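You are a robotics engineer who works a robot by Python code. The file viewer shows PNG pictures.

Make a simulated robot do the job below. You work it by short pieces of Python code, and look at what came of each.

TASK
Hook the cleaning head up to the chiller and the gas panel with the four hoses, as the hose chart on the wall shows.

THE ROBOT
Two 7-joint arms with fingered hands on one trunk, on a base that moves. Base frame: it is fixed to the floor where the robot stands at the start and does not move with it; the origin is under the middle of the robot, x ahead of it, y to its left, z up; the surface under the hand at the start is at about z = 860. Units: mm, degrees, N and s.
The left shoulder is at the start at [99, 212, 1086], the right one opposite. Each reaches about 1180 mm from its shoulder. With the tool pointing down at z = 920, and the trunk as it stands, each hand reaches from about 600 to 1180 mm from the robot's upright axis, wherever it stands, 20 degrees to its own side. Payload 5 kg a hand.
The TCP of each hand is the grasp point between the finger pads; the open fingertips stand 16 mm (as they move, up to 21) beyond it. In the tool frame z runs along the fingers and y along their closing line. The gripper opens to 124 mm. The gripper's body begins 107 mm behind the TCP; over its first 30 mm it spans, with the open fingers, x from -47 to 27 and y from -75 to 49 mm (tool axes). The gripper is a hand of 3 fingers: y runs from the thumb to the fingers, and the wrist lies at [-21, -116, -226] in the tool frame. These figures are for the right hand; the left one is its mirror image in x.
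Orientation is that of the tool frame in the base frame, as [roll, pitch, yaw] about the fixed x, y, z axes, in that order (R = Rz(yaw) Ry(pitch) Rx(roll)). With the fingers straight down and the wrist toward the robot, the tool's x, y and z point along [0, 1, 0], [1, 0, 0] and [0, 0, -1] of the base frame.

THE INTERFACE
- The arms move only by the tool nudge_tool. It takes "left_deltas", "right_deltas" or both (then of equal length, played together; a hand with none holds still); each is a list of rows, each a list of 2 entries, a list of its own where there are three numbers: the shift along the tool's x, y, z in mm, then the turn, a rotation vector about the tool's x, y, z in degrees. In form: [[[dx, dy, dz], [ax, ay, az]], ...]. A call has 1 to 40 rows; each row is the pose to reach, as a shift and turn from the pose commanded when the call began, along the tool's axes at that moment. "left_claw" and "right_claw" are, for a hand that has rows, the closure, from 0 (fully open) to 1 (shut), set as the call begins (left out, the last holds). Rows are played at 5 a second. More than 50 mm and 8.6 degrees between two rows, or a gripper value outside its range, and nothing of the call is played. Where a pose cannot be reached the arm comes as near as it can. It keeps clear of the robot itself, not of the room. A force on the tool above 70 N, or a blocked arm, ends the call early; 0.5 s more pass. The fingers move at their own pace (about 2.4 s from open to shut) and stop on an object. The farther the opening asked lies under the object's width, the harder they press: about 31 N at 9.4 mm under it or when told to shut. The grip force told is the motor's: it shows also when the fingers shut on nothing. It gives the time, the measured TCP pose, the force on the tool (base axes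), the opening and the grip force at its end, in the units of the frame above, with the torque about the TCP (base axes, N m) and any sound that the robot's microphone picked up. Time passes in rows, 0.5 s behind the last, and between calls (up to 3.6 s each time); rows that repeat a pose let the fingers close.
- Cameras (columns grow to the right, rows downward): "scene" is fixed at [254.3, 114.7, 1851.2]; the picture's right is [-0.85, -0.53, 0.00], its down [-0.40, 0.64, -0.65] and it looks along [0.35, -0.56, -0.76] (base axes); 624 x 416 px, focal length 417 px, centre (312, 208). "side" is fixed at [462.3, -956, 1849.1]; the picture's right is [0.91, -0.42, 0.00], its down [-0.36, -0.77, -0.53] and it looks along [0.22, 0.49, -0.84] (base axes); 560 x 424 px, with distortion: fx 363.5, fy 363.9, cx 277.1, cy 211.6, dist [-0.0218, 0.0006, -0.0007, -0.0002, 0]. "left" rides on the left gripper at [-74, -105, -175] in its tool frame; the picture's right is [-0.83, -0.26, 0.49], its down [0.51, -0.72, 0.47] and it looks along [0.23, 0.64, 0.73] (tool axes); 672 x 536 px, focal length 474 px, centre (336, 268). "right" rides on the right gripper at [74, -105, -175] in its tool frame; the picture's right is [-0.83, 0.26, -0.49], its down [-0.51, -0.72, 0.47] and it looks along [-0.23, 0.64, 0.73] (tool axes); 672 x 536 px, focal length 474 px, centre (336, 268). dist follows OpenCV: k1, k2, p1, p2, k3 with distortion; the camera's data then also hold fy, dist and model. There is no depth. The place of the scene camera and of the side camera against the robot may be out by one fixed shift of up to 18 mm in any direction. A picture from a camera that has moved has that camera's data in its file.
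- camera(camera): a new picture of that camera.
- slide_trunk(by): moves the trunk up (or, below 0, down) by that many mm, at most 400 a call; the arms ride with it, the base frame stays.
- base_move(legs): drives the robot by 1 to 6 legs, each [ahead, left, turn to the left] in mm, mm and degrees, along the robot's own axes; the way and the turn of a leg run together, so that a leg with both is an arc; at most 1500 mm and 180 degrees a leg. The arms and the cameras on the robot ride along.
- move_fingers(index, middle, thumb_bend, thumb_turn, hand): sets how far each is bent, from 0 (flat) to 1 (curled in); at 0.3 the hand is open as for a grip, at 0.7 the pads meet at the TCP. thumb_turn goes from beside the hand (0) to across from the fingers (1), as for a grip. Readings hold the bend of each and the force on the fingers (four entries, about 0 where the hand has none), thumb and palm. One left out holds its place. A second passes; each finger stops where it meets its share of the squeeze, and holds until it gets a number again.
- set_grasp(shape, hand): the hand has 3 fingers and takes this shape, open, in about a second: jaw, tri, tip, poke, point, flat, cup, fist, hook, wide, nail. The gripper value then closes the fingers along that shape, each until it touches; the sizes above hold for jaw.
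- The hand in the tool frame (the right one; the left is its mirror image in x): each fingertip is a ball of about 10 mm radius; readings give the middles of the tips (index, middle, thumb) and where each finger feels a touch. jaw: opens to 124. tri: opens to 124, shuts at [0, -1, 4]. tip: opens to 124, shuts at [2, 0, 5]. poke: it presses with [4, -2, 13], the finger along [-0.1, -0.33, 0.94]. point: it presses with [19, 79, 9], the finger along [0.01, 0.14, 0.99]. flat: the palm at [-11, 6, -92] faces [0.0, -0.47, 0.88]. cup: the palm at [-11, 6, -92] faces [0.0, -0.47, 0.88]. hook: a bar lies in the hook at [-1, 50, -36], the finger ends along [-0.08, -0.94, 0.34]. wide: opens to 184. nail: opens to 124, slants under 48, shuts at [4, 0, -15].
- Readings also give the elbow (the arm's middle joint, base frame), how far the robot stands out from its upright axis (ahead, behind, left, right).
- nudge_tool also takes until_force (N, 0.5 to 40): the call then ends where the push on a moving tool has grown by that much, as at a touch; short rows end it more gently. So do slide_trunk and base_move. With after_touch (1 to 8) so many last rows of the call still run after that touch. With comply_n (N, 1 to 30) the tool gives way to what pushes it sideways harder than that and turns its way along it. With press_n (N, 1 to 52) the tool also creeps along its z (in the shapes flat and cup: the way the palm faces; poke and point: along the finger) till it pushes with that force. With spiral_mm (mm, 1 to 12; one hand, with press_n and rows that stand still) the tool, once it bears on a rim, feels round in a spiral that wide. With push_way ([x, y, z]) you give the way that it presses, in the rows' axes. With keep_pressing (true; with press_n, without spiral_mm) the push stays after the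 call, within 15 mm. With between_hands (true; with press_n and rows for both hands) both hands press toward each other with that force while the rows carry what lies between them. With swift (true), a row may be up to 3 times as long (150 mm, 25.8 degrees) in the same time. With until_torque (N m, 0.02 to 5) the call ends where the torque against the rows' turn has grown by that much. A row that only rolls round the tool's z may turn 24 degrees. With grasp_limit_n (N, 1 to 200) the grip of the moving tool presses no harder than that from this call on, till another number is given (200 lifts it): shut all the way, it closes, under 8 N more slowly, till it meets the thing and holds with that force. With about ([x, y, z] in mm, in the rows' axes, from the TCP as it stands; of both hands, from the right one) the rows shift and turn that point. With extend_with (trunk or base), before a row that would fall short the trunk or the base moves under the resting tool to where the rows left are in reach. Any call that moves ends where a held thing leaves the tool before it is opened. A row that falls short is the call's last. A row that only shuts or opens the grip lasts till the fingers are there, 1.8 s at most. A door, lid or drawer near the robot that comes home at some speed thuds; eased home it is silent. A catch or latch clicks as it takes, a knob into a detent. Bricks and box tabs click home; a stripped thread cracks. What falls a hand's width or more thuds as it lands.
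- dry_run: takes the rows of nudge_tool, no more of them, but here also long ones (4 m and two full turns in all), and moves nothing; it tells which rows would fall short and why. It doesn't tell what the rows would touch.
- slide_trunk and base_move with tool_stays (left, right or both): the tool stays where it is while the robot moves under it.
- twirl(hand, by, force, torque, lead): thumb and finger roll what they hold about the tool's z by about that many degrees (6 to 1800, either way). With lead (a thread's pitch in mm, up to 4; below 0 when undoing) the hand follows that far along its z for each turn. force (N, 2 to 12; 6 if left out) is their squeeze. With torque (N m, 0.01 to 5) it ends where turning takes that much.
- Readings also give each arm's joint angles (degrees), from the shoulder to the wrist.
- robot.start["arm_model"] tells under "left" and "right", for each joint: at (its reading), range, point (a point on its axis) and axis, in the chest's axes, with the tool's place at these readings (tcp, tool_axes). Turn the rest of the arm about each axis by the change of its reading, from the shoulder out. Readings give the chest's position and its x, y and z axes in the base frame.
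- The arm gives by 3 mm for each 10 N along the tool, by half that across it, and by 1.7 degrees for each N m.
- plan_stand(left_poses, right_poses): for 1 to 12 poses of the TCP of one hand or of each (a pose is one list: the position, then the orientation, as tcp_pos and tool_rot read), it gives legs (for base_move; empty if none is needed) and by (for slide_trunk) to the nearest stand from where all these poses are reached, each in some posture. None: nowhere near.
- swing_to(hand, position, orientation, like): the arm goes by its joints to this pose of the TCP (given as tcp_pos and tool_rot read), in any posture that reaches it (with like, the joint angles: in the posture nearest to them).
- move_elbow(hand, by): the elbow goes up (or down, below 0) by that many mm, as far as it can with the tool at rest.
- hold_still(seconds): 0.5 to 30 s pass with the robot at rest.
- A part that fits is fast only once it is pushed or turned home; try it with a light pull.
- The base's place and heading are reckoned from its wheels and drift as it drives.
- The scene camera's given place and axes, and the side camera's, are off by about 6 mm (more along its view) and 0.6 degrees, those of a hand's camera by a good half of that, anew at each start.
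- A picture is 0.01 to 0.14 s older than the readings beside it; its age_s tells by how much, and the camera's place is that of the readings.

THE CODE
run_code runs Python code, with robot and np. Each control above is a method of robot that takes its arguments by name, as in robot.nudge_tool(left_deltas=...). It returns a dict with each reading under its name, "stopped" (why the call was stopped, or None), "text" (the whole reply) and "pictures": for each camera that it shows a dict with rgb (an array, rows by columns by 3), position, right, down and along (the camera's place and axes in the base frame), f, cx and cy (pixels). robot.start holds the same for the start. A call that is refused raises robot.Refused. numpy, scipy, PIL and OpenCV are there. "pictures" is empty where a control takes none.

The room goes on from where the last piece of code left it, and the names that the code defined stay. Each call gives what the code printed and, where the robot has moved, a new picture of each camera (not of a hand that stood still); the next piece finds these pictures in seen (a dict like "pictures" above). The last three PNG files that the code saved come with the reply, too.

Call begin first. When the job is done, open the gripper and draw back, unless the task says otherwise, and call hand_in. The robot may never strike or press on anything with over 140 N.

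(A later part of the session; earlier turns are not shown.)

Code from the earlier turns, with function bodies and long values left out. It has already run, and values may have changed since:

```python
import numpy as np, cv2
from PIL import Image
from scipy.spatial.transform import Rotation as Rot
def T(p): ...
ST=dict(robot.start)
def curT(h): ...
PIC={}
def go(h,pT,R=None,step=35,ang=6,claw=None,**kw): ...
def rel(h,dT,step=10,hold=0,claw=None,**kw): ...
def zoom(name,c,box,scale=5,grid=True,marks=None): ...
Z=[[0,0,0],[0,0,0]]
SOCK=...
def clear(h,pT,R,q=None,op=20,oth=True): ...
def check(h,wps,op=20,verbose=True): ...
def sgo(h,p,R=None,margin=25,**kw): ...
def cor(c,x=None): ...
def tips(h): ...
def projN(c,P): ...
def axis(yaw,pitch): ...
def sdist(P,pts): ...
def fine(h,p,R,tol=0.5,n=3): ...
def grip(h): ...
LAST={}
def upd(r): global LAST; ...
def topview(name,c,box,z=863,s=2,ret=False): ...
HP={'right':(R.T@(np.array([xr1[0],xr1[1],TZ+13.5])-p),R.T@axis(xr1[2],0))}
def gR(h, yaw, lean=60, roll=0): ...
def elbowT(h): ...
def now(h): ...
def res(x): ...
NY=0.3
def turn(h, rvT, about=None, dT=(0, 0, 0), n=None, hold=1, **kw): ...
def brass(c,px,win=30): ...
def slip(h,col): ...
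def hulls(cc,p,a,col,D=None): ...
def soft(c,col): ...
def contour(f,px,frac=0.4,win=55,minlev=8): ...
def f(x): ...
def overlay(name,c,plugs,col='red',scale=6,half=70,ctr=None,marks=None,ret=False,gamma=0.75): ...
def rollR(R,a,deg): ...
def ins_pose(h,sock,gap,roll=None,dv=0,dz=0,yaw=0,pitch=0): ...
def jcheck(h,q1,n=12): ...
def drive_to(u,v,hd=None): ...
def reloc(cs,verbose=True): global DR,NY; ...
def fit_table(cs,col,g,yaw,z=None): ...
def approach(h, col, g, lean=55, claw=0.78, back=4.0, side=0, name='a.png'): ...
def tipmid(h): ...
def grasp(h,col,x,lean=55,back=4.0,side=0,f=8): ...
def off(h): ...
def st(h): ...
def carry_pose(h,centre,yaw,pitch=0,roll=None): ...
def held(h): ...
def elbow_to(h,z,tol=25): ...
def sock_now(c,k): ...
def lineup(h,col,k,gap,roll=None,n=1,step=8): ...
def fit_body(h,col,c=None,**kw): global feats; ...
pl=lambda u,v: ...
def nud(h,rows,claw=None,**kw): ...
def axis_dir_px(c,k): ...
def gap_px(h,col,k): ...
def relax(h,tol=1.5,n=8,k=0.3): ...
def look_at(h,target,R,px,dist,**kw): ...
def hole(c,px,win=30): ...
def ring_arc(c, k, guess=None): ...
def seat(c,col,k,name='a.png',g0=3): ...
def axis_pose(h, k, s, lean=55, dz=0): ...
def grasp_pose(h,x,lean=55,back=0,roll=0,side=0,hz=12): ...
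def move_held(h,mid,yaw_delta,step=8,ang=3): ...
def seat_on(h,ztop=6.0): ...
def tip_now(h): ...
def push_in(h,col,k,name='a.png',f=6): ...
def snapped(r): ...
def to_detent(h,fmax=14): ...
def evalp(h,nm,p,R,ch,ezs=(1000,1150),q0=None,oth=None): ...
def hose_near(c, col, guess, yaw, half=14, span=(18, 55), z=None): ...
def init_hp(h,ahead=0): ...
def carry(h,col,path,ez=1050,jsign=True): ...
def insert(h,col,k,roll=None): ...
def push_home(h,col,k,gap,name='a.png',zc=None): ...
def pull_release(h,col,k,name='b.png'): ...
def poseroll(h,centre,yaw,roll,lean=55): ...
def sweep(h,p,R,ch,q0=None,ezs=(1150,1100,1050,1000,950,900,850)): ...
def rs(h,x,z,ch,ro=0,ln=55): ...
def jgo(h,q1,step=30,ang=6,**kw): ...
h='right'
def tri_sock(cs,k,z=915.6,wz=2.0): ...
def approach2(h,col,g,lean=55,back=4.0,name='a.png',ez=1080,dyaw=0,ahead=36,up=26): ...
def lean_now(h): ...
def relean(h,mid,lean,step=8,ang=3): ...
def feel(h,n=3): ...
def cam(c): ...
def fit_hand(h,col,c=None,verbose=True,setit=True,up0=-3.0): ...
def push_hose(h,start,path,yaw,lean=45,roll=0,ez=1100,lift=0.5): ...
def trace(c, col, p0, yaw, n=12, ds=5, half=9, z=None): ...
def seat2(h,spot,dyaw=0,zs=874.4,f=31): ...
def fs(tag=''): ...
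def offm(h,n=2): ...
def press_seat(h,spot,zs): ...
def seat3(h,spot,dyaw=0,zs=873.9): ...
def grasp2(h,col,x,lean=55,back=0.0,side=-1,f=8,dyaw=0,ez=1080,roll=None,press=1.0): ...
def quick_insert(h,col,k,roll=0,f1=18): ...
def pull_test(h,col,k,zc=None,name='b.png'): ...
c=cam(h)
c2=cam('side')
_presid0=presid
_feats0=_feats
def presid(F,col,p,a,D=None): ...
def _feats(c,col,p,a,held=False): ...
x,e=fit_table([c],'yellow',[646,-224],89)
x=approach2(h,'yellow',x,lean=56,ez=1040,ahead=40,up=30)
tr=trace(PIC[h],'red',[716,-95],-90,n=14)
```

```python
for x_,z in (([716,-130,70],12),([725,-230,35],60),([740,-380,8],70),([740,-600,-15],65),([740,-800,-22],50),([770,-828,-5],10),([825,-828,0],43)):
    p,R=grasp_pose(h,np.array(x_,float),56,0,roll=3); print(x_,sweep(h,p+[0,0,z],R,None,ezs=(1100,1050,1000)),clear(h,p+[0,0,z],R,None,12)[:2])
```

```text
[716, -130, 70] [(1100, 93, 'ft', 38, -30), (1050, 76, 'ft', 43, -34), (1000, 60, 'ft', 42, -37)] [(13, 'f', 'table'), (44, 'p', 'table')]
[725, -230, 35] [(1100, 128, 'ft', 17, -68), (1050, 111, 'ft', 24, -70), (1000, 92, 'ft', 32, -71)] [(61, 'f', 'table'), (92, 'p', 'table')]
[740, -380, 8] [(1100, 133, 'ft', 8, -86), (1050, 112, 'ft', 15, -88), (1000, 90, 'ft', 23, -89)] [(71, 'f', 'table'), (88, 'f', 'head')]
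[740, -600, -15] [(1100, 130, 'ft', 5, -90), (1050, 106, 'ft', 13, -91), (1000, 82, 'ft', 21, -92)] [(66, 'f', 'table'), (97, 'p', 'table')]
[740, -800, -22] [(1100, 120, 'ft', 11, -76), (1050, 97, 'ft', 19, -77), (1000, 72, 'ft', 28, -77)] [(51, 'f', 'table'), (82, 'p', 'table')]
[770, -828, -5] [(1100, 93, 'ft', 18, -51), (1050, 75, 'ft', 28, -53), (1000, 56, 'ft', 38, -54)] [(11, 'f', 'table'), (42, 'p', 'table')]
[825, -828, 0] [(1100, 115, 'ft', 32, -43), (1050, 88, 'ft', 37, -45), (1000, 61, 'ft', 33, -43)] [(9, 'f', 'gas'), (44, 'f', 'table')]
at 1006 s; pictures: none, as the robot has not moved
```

```python
def hand_yaw(h):
    t=tips(h); d=(t[2]-t[0])*(1 if h=='right' else -1); return np.degrees(np.arctan2(d[1],d[0]))-90
def transport(h,path,step=22,ang=5,ez=1050,snaps=None):
    for m,y in path:
        dy=(y-hand_yaw(h)+180)%360-180
        Q=Rot.from_euler('z',dy,degrees=True).as_matrix(); p0,R0=curT(h); pn=np.array(m,float)+Q@(p0-tipmid(h))
        if check(h,[(pn,Q@R0)],op=12,verbose=False)<4: check(h,[(pn,Q@R0)],op=12); return False
        r=move_held(h,m,dy,step=step,ang=ang); st(h); print('    ',ST[h+'_joint angles'],elbowT(h)[2],now(h)[:2])
        if snaps is not None: snaps.append(cam('side'))
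        if r['stopped'] or not held(h): return False
        if ez and elbowT(h)[2]<ez-60: elbow_to(h,ez)
    return True
def sheet(snaps,name='c.png',box=(150,160,400,424),s=2):
    ims=[cv2.resize(np.asarray(c['rgb'])[box[1]:box[3],box[0]:box[2]],None,fx=s,fy=s,interpolation=cv2.INTER_CUBIC) for c in snaps]
    while len(ims)%3: ims.append(np.zeros_like(ims[0]))
    Image.fromarray(np.vstack([np.hstack(ims[i:i+3]) for i in range(0,len(ims),3)])).save(name)
nud(h,[Z]*3,claw=0.8)
snaps=[]
ok=grasp2(h,'yellow',x,lean=57,back=0,side=-1,dyaw=0,ez=1040,f=8)
if ok: ok=seat3(h,[714.8,-130],-20)
if ok:
    ok=transport(h,[([722,-220,930],35),([740,-380,945],8),([740,-600,940],-15),([740,-800,925],-22),([765,-828,884],-5)],snaps=snaps)
    sheet(snaps)
print(ok)
```

```text
STOP: stopped in row 10 (right hand): the force on the tool changed by as much as was asked; the comm
down [ 668.2 -227.8  871.6] [ 622.3 -226.7  873.1] [[-5.1, 22.2, 14.9], None, None] [(0, 'f', 'table'), (30, 'p', 'table'), (56, 'fore', 'table')] [88.2, 31.5, -71.4, 88.4, 84.0, -30.2, 48.0]
w 9.1 gf 8.0 touch [[-0.5, 7.2, 5.7], None, [-1.2, -9.3, 6.7]] ff [7.8, 0.0, 0.0, 0.0, 8.5, 0.0] tips [[3.2, 13.1, 5.2], [-12.9, -4.0, -70.9], [-0.7, -16.8, 3.1]]
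ahead 0.5732172335833473 mid z 873.2784584138494
STOP: stopped in row 6 (right hand): the force on the tool changed by as much as was asked; the comma
mid [ 714.2 -132.2  880.3] F [0.5 0.3 1.3] off [-3.9, -3.0] w 9.2 gf 8.3 7.2 7.6
mid [ 715.4 -130.9  872. ] F [ 0.  -0.5 -0.1] off None w 13.3 gf 0.1 0.2 0.3
mid [ 715.1 -130.1  874.5] F [-0.3  0.1 -0.2] off None w 13.3 gf 0.1 0.3 0.2
mid [ 714.8 -130.8  873.9] F [-0.6 -0.5  0.5] off [-0.3, 0.6] w 5.2 gf 13.4 14.7 14.7
mid [ 714.4 -131.7  886.5] F [-0.1 -0.2  0.3] off [-0.7, -0.0] w 5.2 gf 14.1 14.7 14.7
SEAT 0 0.016666666666666663
mid [ 722.  -220.3  930. ] F [-0.2 -0.  -0.5] off [-0.3, 0.6] w 5.1 gf 14.3 14.5 14.9
     [75.5, 11.7, -54.5, 97.4, -2.3, -74.0, 122.9] 895.7741726326777 [(57, 'fore', 'table'), (59, 'f', 'table')]
mid [ 739.7 -379.3  943.4] F [-0.1  0.3  0.2] off [-0.4, 0.5] w 4.8 gf 13.9 14.5 14.7
     [94.6, 21.2, -74.7, 91.6, 5.8, -88.9, 153.7] 1026.3216949396194 [(72, 'f', 'table'), (89, 'f', 'head')]
mid [ 739.6 -599.2  941.4] F [ 0.4  0.7 -0.6] off [-0.8, -0.1] w 4.8 gf 14.1 14.7 14.8
     [95.2, 25.7, -70.4, 78.5, 5.0, -92.5, 158.3] 1039.2186150100874 [(70, 'f', 'table'), (99, 'p', 'table')]
mid [ 741.2 -800.4  925.1] F [-1.1 -0.2 -0.3] off [-0.5, 0.0] w 5.1 gf 14.0 15.5 15.4
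     [97.2, 29.2, -68.0, 59.7, 6.9, -77.9, 155.2] 1058.8879274393955 [(53, 'f', 'table'), (83, 'p', 'table')]
mid [ 766.2 -827.5  883.8] F [-0.7 -0.7 -0.5] off [-0.4, -0.4] w 5.0 gf 14.2 15.4 15.4
     [95.4, 33.0, -68.8, 55.2, 11.0, -53.3, 145.3] 1051.2120463357637 [(12, 'f', 'table'), (42, 'p', 'table')]
True
at 1038 s; pictures: scene, right, side, c.png
```

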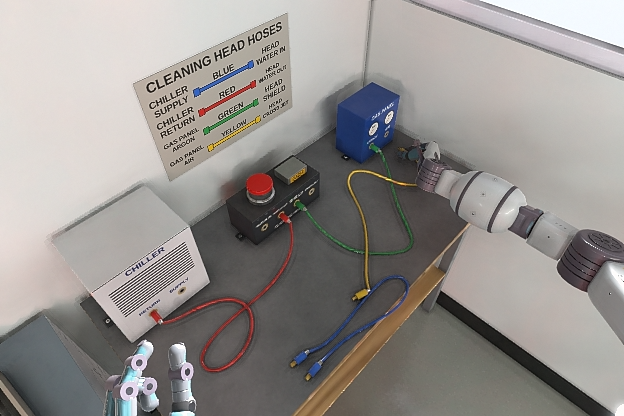

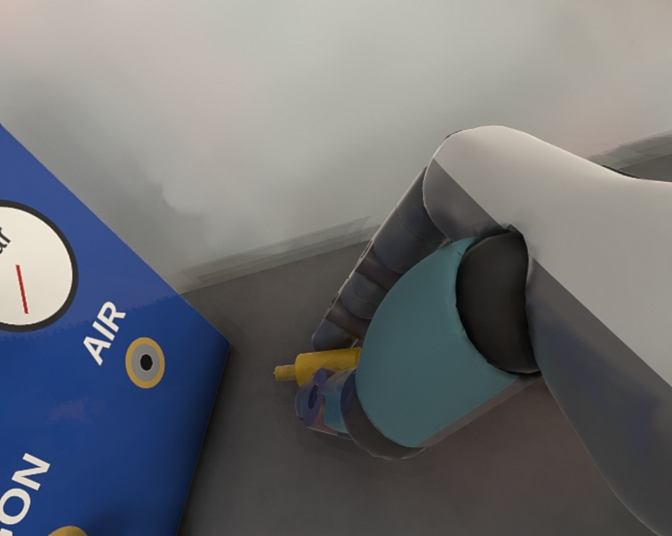

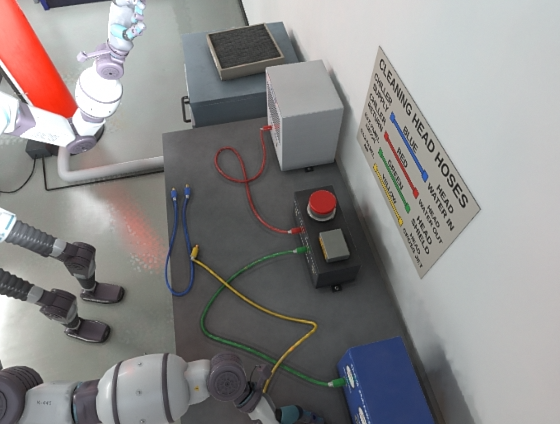

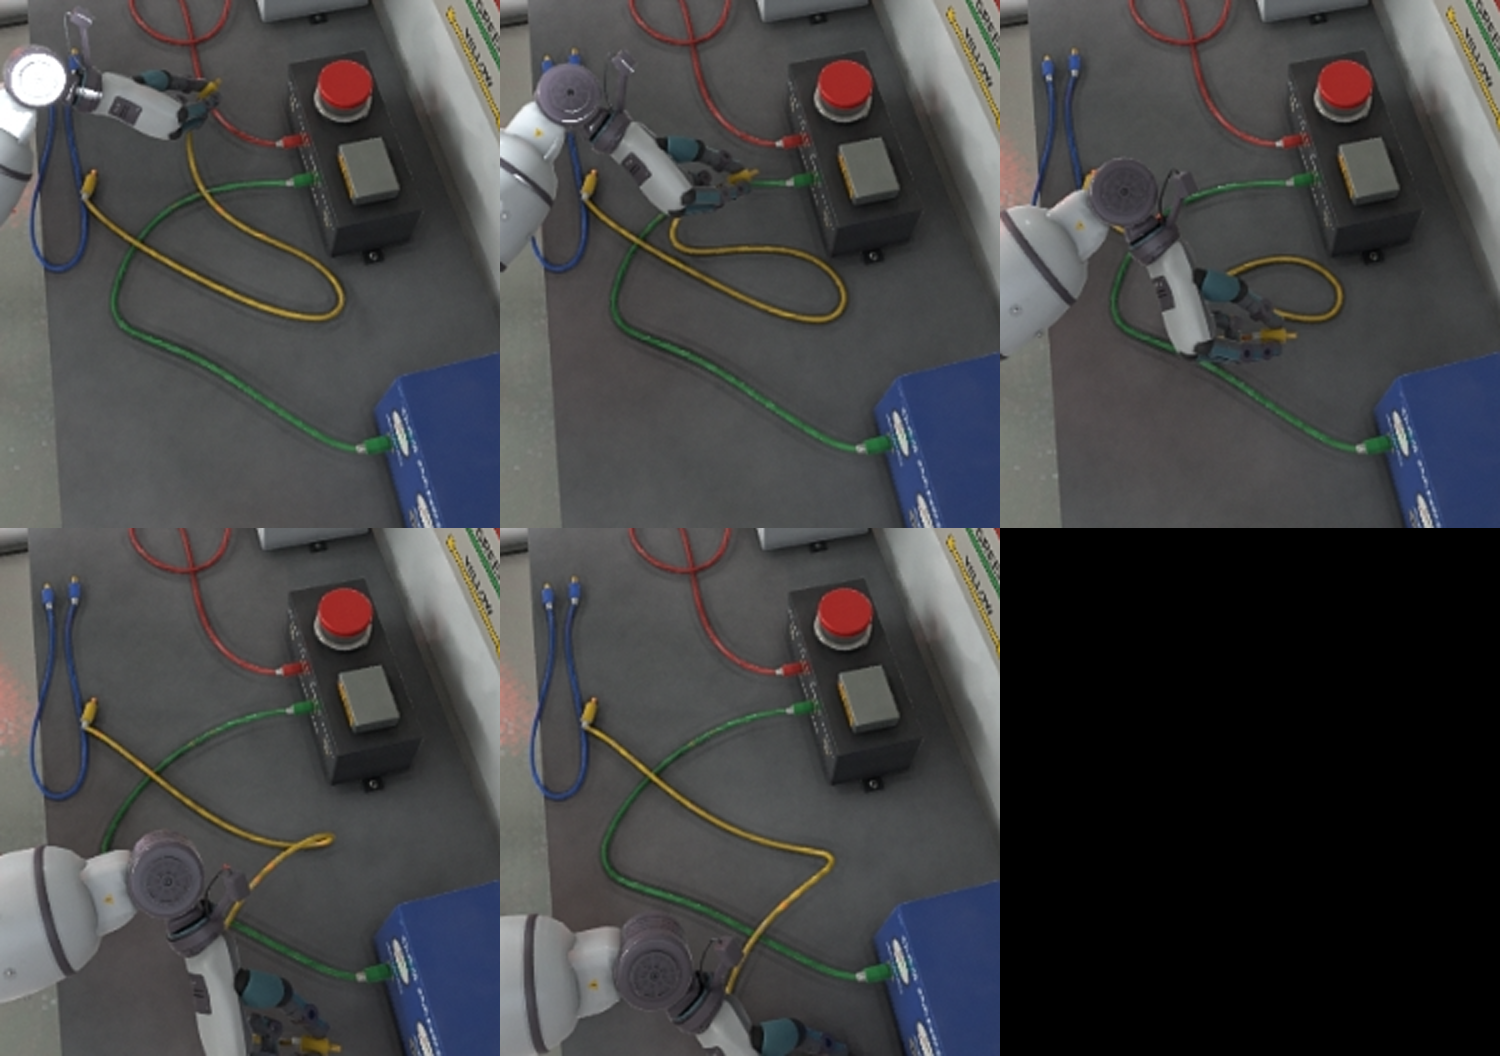

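```python
SOCK['air']=np.array([845.0,-828.0,915.6])
ft=np.array(ST[h+'_fingertips']); a0=np.array([0.5,-0.1,0.86]); HP[h]=((ft[0]+ft[2])/2,a0/np.linalg.norm(a0))
c,p,a,pts=fit_hand(h,'yellow'); c,p,a,pts=fit_hand(h,'yellow',c); print(lean_now(h)); grip(h)
overlay('c.png',c,[(p,a)],'yellow',half=70,scale=6,marks=list(pts)); sock_now(c,'air')
```

```text
in hand [0.1 0.  1.8] [0.572, -0.139, 0.808] ahead -3.3 side 0.9 up 0.9 | yaw -2.3 pitch 2.3 tip [ 790.5 -830.5  885.1] res 0.20 73 44
in hand [-0.4  0.1  1. ] [0.613, -0.176, 0.77] ahead -4.2 side 0.7 up 1.2 | yaw -0.3 pitch 5.5 tip [ 789.5 -829.4  886.7] res 0.25 84 46
56.59465788810194
w 5.0 gf 14.2 touch [[1.8, 6.1, 4.7], None, [0.6, -10.8, 5.0]] ff [15.4, 0.0, 0.0, 0.0, 15.4, 0.0] tips [[3.0, 11.6, 5.3], [-13.1, -3.0, -70.6], [0.2, -16.6, 4.2]]
air socket [ 845.  -827.9  916.4] moved [-0.   0.1  0.8] dia px 49.3 -> mm 23.5
at 1038 s; pictures: c.png
```

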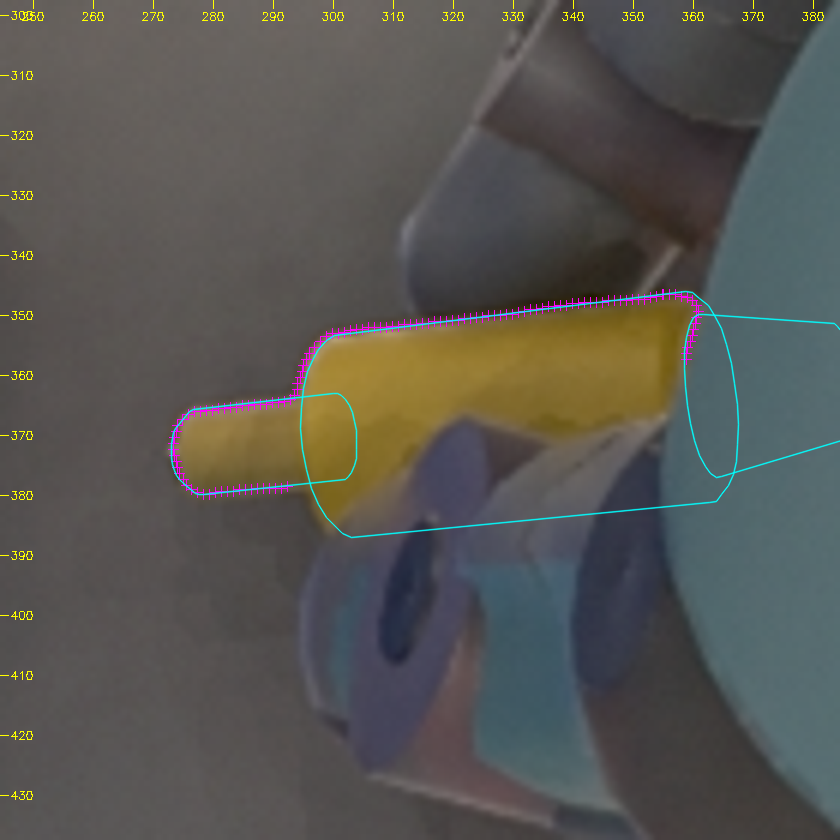

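```python
k='air'
d=quick_insert(h,'yellow',k); print(d,now(h))
```

```text
in hand [0.1 2.2 2. ] [0.594, -0.188, 0.782] ahead -3.6 side 2.1 up 0.6 | yaw 1.2 pitch -5.5 tip [ 827.9 -829.2  916.3] res 0.91 92 44
air socket [ 845.  -827.5  918.5] moved [-0.   0.4  2.2] dia px 49.3 -> mm 23.6
  tip-sock [-17.1  -1.7  -2.3] off [-0.7, 1.0] w 4.3 47.199999999999996
in hand [0.3 2.4 3.5] [0.595, -0.188, 0.782] ahead -2.1 side 2.3 up 0.6 | yaw 0.3 pitch -1.8 tip [ 832.5 -829.3  916.2] res 0.90 92 45
air socket [ 845.  -827.2  918.6] moved [-0.   0.3  0.1] dia px 48.9 -> mm 23.6
  tip-sock [-12.5  -2.1  -2.4] off [-0.6, -0.4] w 4.3 50.90028367726287
  err [1.7 0.1 1.2]
STOP: stopped in row 7 (right hand): the force on the tool changed by as much as was asked; the comma
in hand [-1.1 -2.   1.5] [0.445, -0.162, 0.881] ahead -3.1 side -0.2 up -0.2 | yaw -1.1 pitch -12.1 tip [ 845.  -826.   915.8] res 0.66 80 0
depth 0.0 tip-hole 3D [ 0.   0.8 -1.5] on plane [-0.   0.8 -1.4]
mid [ 820.7 -825.7  921.2] F [-1.7  0.1 -0.5] off [-1.4, 0.9] w 3.1 gf 30.9 31.5 31.0
(np.float64(0.02956261830843842), array([ 0. , -0.8,  1.4])) [(13, 'f', 'gas'), (50, 'f', 'table'), (62, 'p', 'gas')]
at 1044 s; pictures: scene, right, side, b.png, a.png
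```

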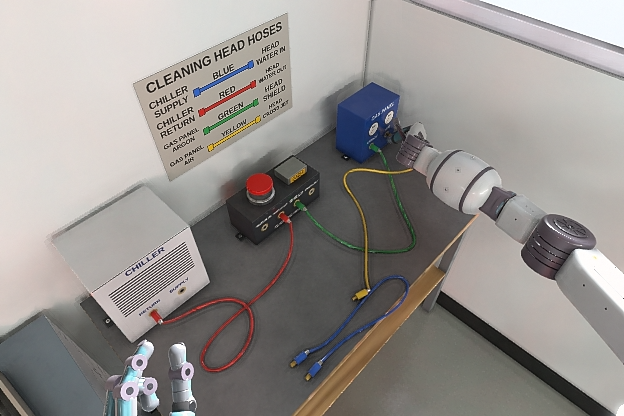

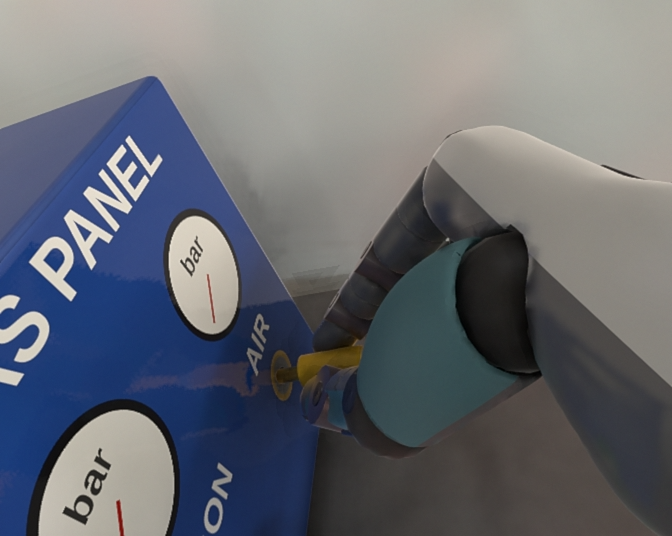

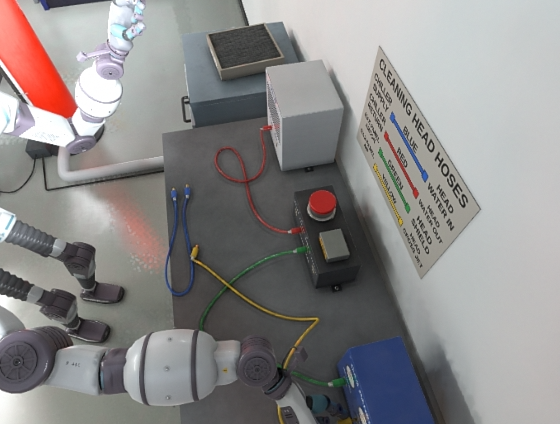

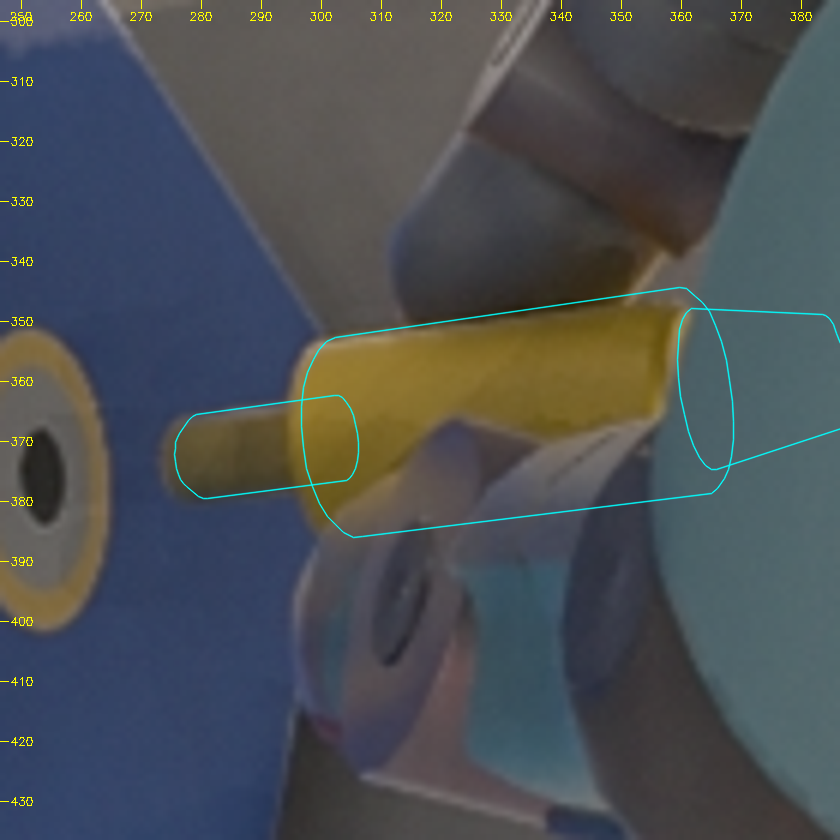

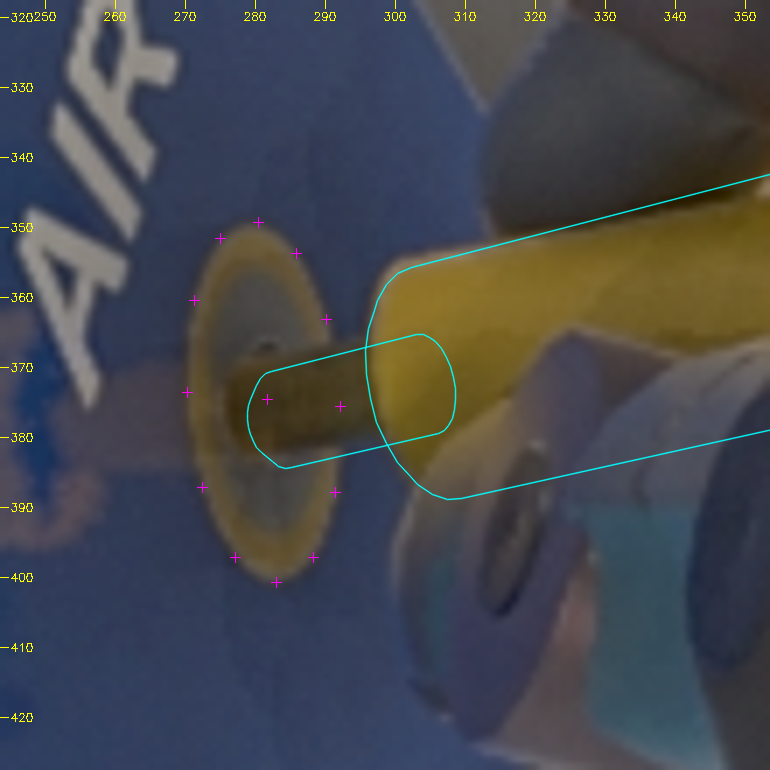

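```python
ax=axis(NY,0)
rel(h,-ax*2+[0,-1.2,-2.2],step=1.5,hold=1); st(h); m0=tipmid(h)
r=rel(h,ax*12,step=1.5,until_force=5); st(h); print('advanced',tipmid(h)-m0)
c=cam(h); zoom('a.png',c,(250,320,380,430),7)
```

```text
mid [ 818.8 -825.2  919.6] F [ 0.2  0.5 -0.7] off [0.3, 1.2] w 3.1 gf 30.9 31.2 31.1
STOP: stopped in row 4 (right hand): the force on the tool changed by as much as was asked; the comma
mid [ 819.6 -826.3  920.8] F [-3.  -0.7  0. ] off [-1.5, 0.1] w 3.2 gf 31.2 32.2 31.8
advanced [ 0.8 -1.1  1.2]
at 1046 s; pictures: scene, side, a.png
```

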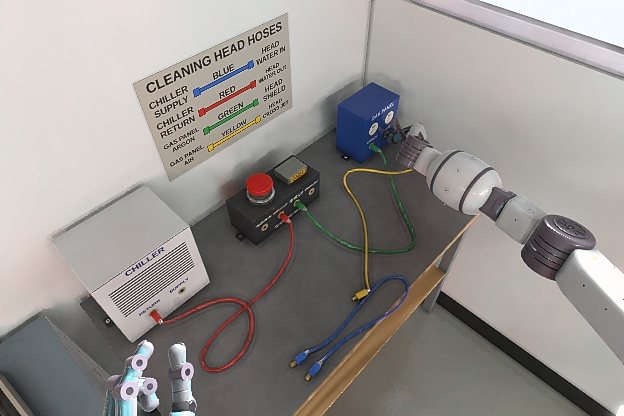

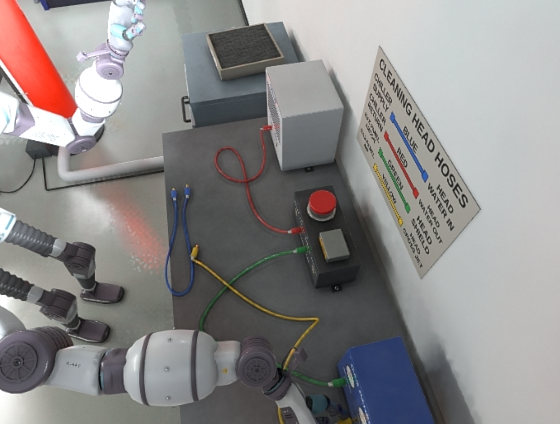

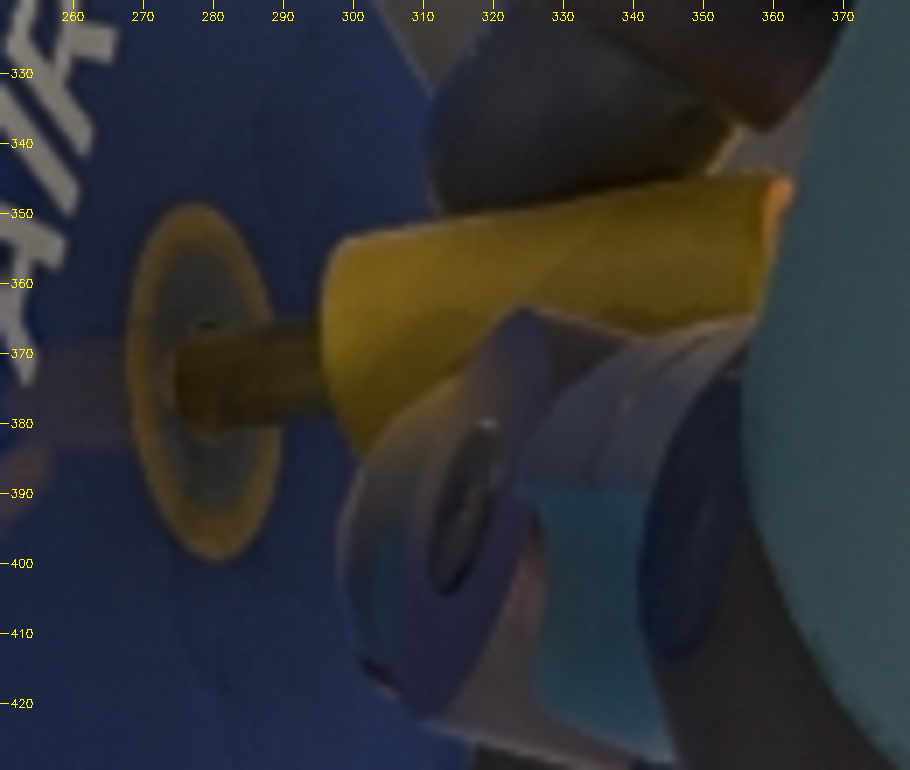

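```python
tgt=tipmid(h)-ax*3.5+[0,-1.0,-3.0]
for i in range(2):
    e=tgt-tipmid(h)
    if np.linalg.norm(e)>0.8: rel(h,e,step=2,hold=1)
st(h); m0=tipmid(h); c=cam(h); zoom('b.png',c,(250,320,380,430),7)
r=rel(h,ax*13,step=1.5,until_force=5); st(h); print('advanced',tipmid(h)-m0)
c=cam(h); zoom('a.png',c,(250,320,380,430),7)
```

```text
mid [ 815.1 -827.5  918.8] F [ 0.   0.  -0.7] off [0.0, 0.5] w 3.2 gf 30.3 31.2 31.1
STOP: stopped in row 8 (right hand): the force on the tool changed by as much as was asked; the comma
mid [ 822.3 -826.5  916.6] F [ 0.  -0.1 -0.4] off [-0.3, 0.2] w 3.2 gf 32.0 32.1 32.0
advanced [ 7.2  1.  -2.2]
at 1050 s; pictures: scene, side, b.png, a.png
```

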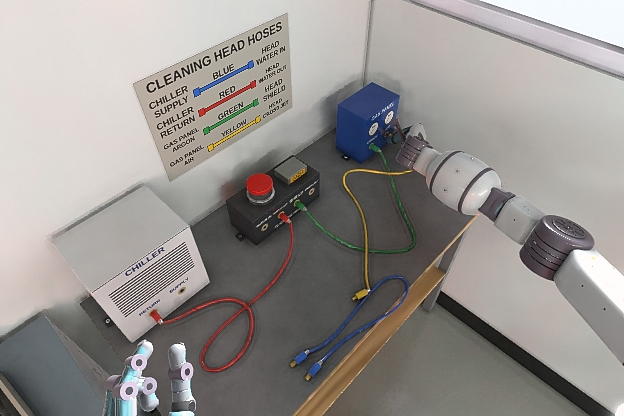

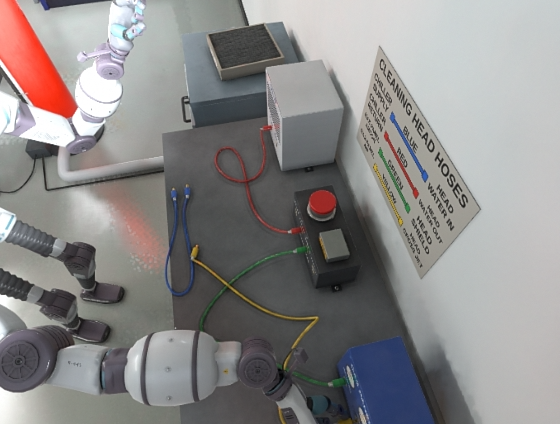

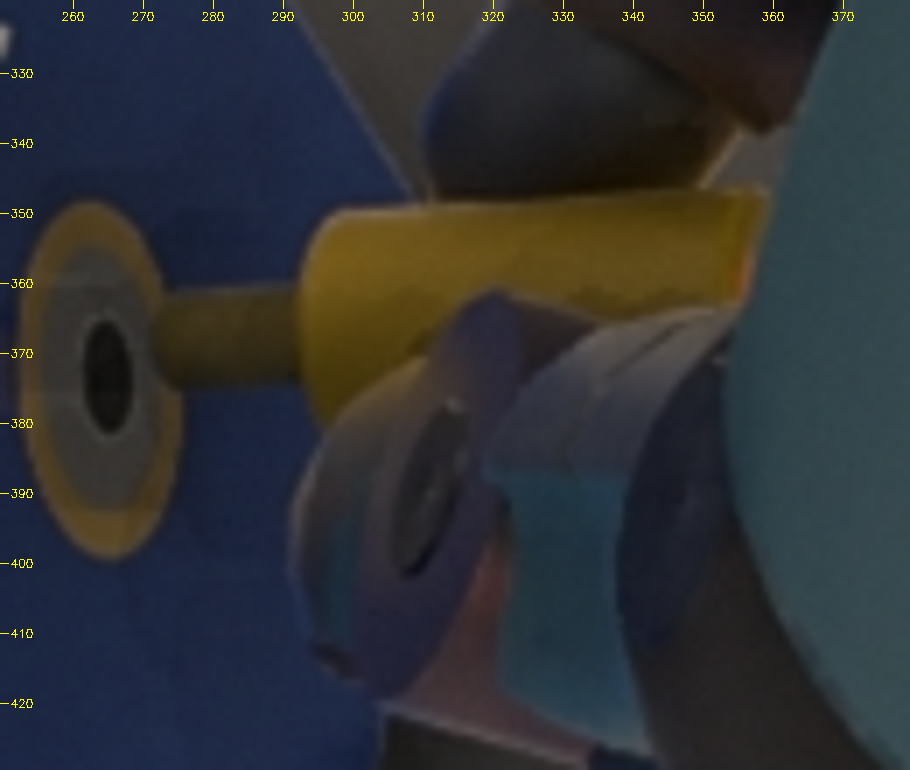

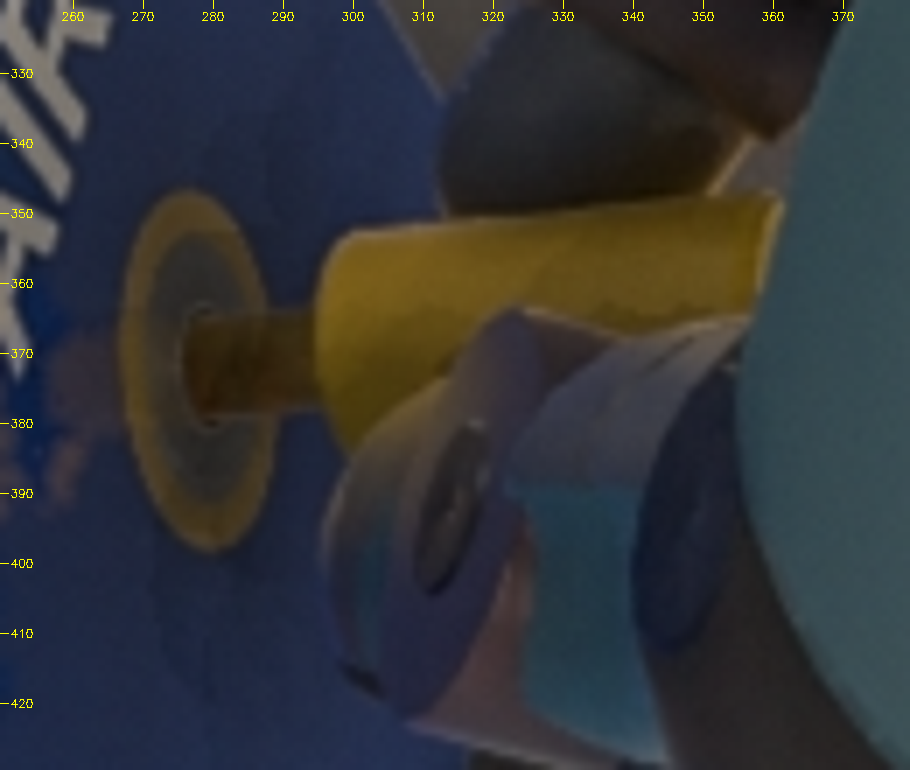

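```python
m0=tipmid(h); sn=to_detent(h,11); print(sn,tipmid(h)-m0,now(h),LAST.get(h+'_touch'))
c=cam(h); zoom('a.png',c,(250,320,380,430),7)
```

```text
mid [ 830.  -827.1  916.5] F [-13.4  -0.8  -0.4] off [-1.6, 1.1] w 3.2 gf 31.1 32.3 32.6
False [ 7.7 -0.6 -0.2] [(4, 'f', 'gas'), (46, 'f', 'table'), (53, 'p', 'gas')] [[1.1, 5.6, 5.5], None, [-1.0, -8.9, 3.4]]
at 1057 s; pictures: scene, right, side, a.png
```

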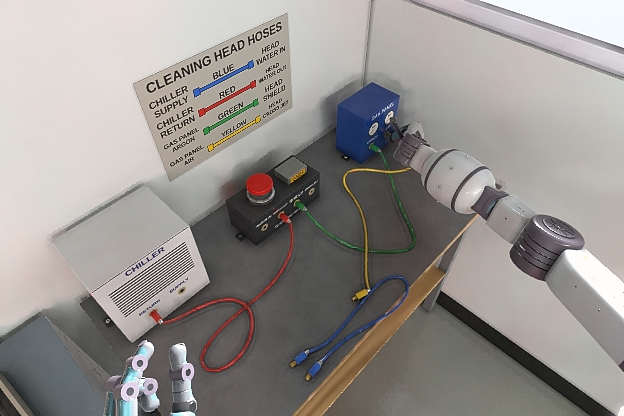

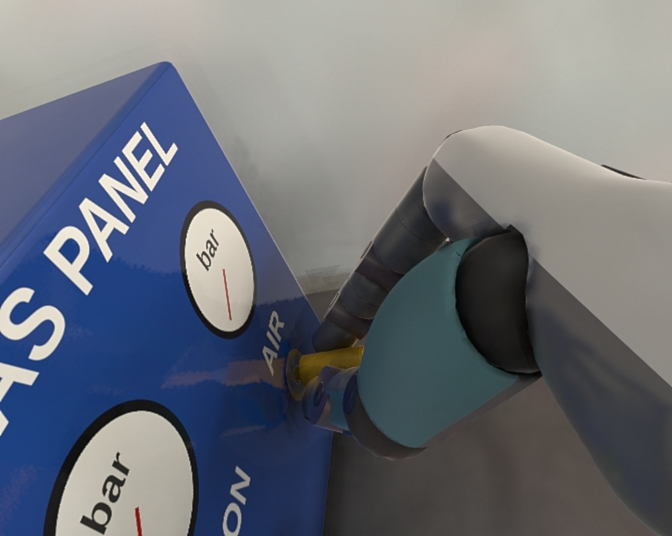

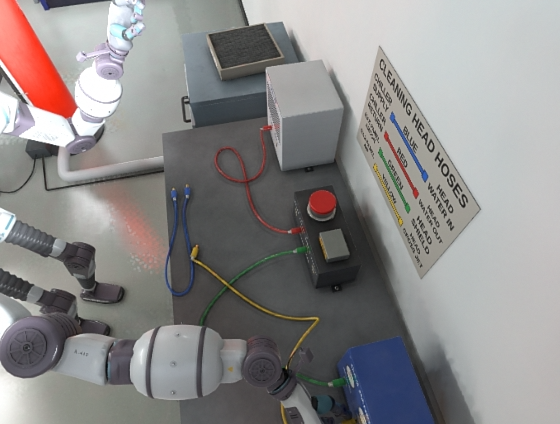

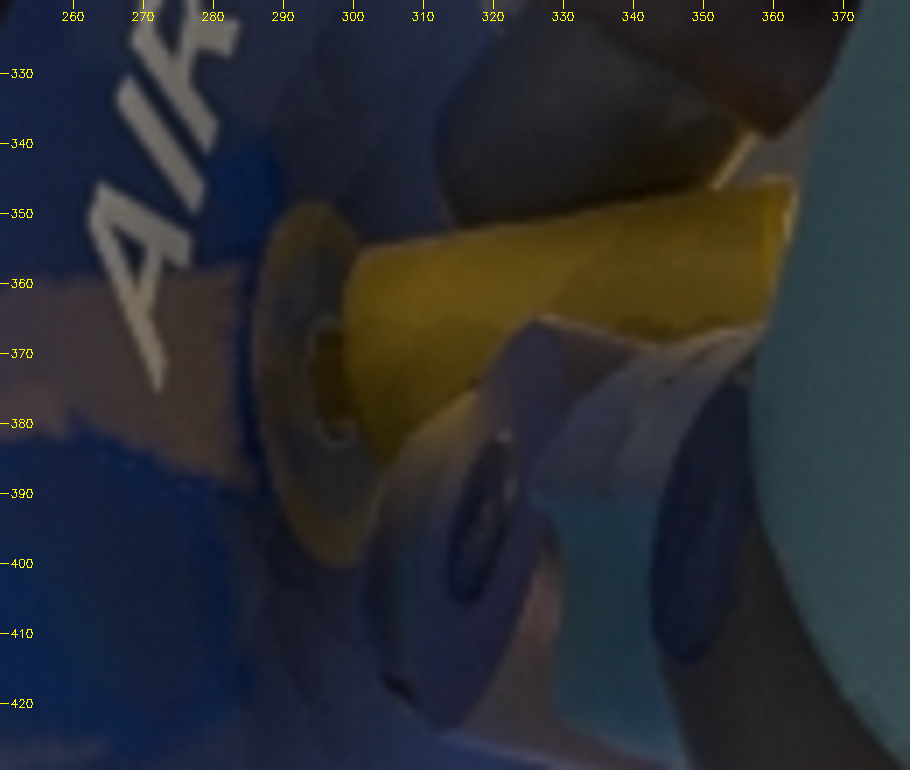

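```python
def touch_mid(h):
    t=LAST.get(h+'_touch'); p,R=curT(h)
    return p+R@((np.array(t[0])+np.array(t[2]))/2) if t and t[0] and t[2] else tipmid(h)
def push_home2(h,col,k,gap,name='a.png',lean=None,fmax=42):
    ax=axis(NY,0)
    relax(h,2,5); m=touch_mid(h); print('axis point',m)
    s=m+ax*((SOCK[k]-m)@ax); SOCK[k]=np.array([SOCK[k][0],s[1],np.clip(s[2],914.5,917.2)])
    nud(h,[Z]*4,claw=0.82,grasp_limit_n=31)
    rel(h,-ax*6,step=3)
    pw,Rw=axis_pose(h,k,gap+36.5,lean or max(lean_now(h),50),dz=-0.3)
    go(h,pw,Rw,step=3,ang=2.5); print('err',fine(h,pw,Rw,tol=.9,n=2))
    nud(h,[Z]*6,claw=1.0,grasp_limit_n=31); st(h); relax(h,2.5,3)
    sn=0
    for i in range(16):
        F=T(ST[h+'_contact_force'])
        r=rel(h,ax*2.5+np.array([0,F[1],min(F[2],0)])*0.1,step=1.3,hold=0); st(h)
        F=T(ST[h+'_contact_force']); o=off(h)
        if snapped(r) or sn: sn+=1
        if (sn and F@ax<-12) or sn>2 or F@ax<-fmax or o is None or max(np.abs(o))>6: break
    relax(h,2,7)
    c=cam(h); zoom(name,c,(290,310,430,430) if h=='left' else (242,310,382,430),6); print('snapped',sn>0); return sn>0
print(hand_yaw(h))
sn=push_home2(h,'yellow','air',4)
```

```text
2.688140027616612
relaxed [-0.6 -1.2  0. ]
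axis point [ 830.1 -826.6  916.6]
err [ 0.3 -0.5  0.2]
mid [ 804.5 -826.8  918.1] F [-1.6 -0.8  1.4] off [-3.1, -1.2] w 0.1 gf 5.0 8.3 5.1
relaxed [-1.6 -0.8  1.4]
mid [ 804.3 -826.8  918.3] F [-3.7 -1.2  0.6] off [-3.2, -2.8] w 0.1 gf 5.0 9.1 4.8
mid [ 805.7 -829.1  916.9] F [-9.9 -0.4  0.6] off [-2.0, -0.6] w 0.1 gf 5.1 9.6 5.8
mid [ 805.6 -829.   916.5] F [-14.1  -0.1   0.7] off [-2.8, -1.1] w 0.1 gf 5.0 11.2 6.9
mid [ 807.3 -830.3  917. ] F [-19.6   0.9   1.7] off [-2.1, -1.7] w 0.1 gf 5.8 13.3 8.2
mid [ 806.8 -831.5  917.2] F [-23.2  -0.    0.4] off [-1.6, -2.5] w 0.1 gf 5.0 15.2 9.3
mid [ 808.6 -831.   918.6] F [-20.6  -0.4   3.1] off [-3.5, -0.9] w 0.1 gf 5.2 11.5 12.5
mid [ 810.7 -830.1  919.4] F [-20.5   0.5   5.1] off [-3.7, -1.3] w 0.1 gf 5.4 10.1 15.8
mid [ 811.9 -831.6  918.2] F [-23.4   2.1   6.3] off [-5.0, -1.6] w 0.1 gf 4.9 8.8 20.1
mid [ 813.4 -830.6  920.1] F [-25.6   2.4   7.2] off [-4.2, -1.0] w 0.1 gf 5.2 8.2 23.0
mid [ 814.3 -829.2  918.8] F [-29.4   5.    7.2] off [-4.2, 0.2] w 0.1 gf 4.7 7.1 25.9
mid [ 813.4 -827.8  920.5] F [-32.2   4.2   7.7] off [-4.9, -1.4] w 0.1 gf 5.1 7.8 27.4
mid [ 816.3 -829.   919.6] F [-32.8   5.9   8.6] off [-5.8, 0.1] w 0.1 gf 4.9 6.8 30.1
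  >> heard: snap
mid [ 820.4 -827.3  919.6] F [-29.9   5.    7.4] off [-5.4, -0.4] w 0.1 gf 5.0 8.7 26.4
relaxed [-1.7  0.4  2.8]
snapped True
at 1081 s; pictures: scene, right, side, a.png
```

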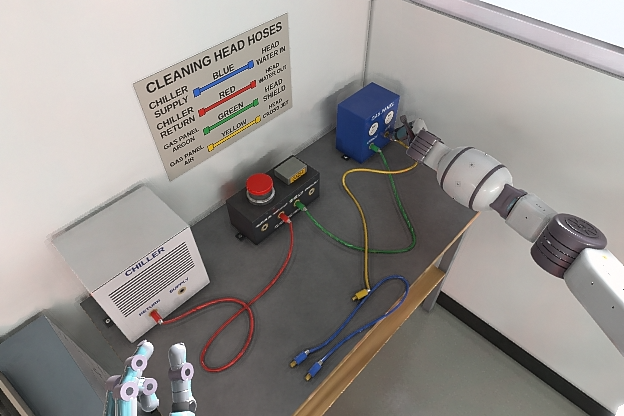

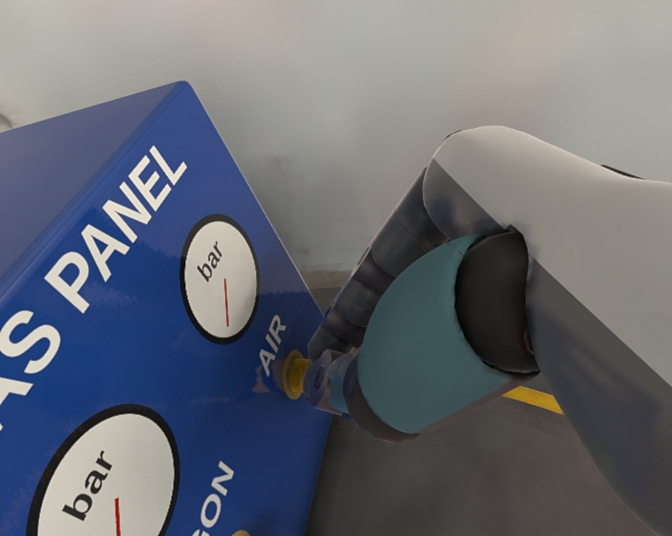

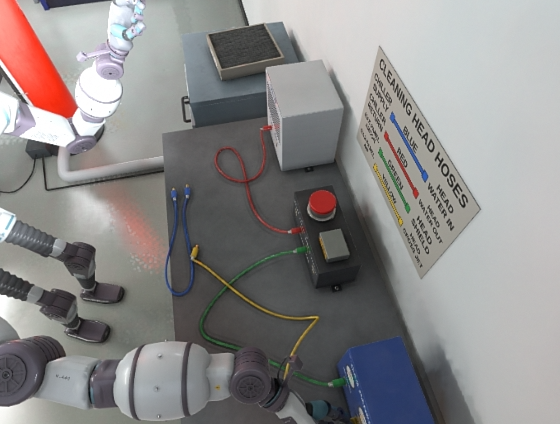

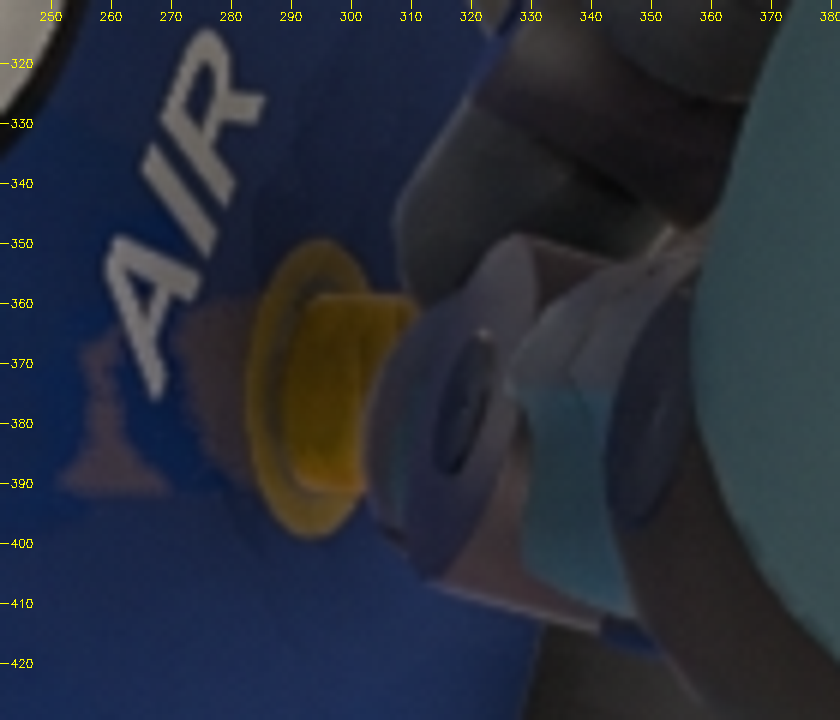

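```python
rel(h,[0,0,2],step=2)
pull_test(h,'yellow','air',916.0)
sgo(h,[745,-810,970],gR(h,0,55)); upd(robot.hold_still(seconds=.5)); c=cam(h)
P=projN(cor(c),[SOCK['air']])[0]; zoom('a.png',c,(P[0]-50,P[1]-50,P[0]+90,P[1]+70),6)
```

```text
mid [ 824.3 -829.   916.6] F [0.4 0.1 0.1] off [-1.3, -0.7] w 10.6 gf 19.9 16.3 17.3
relaxed [0.4 0.1 0.1]
mid [ 823.8 -827.8  917.4] F [6.5 0.8 1.3] off [-1.6, -0.9] w 8.7 gf 19.7 17.9 17.5
moved [-0.5  1.2  0.8]
relaxed [-0.4 -0.1 -1.7]
at 1097 s; pictures: scene, right, side, b.png, a.png
```

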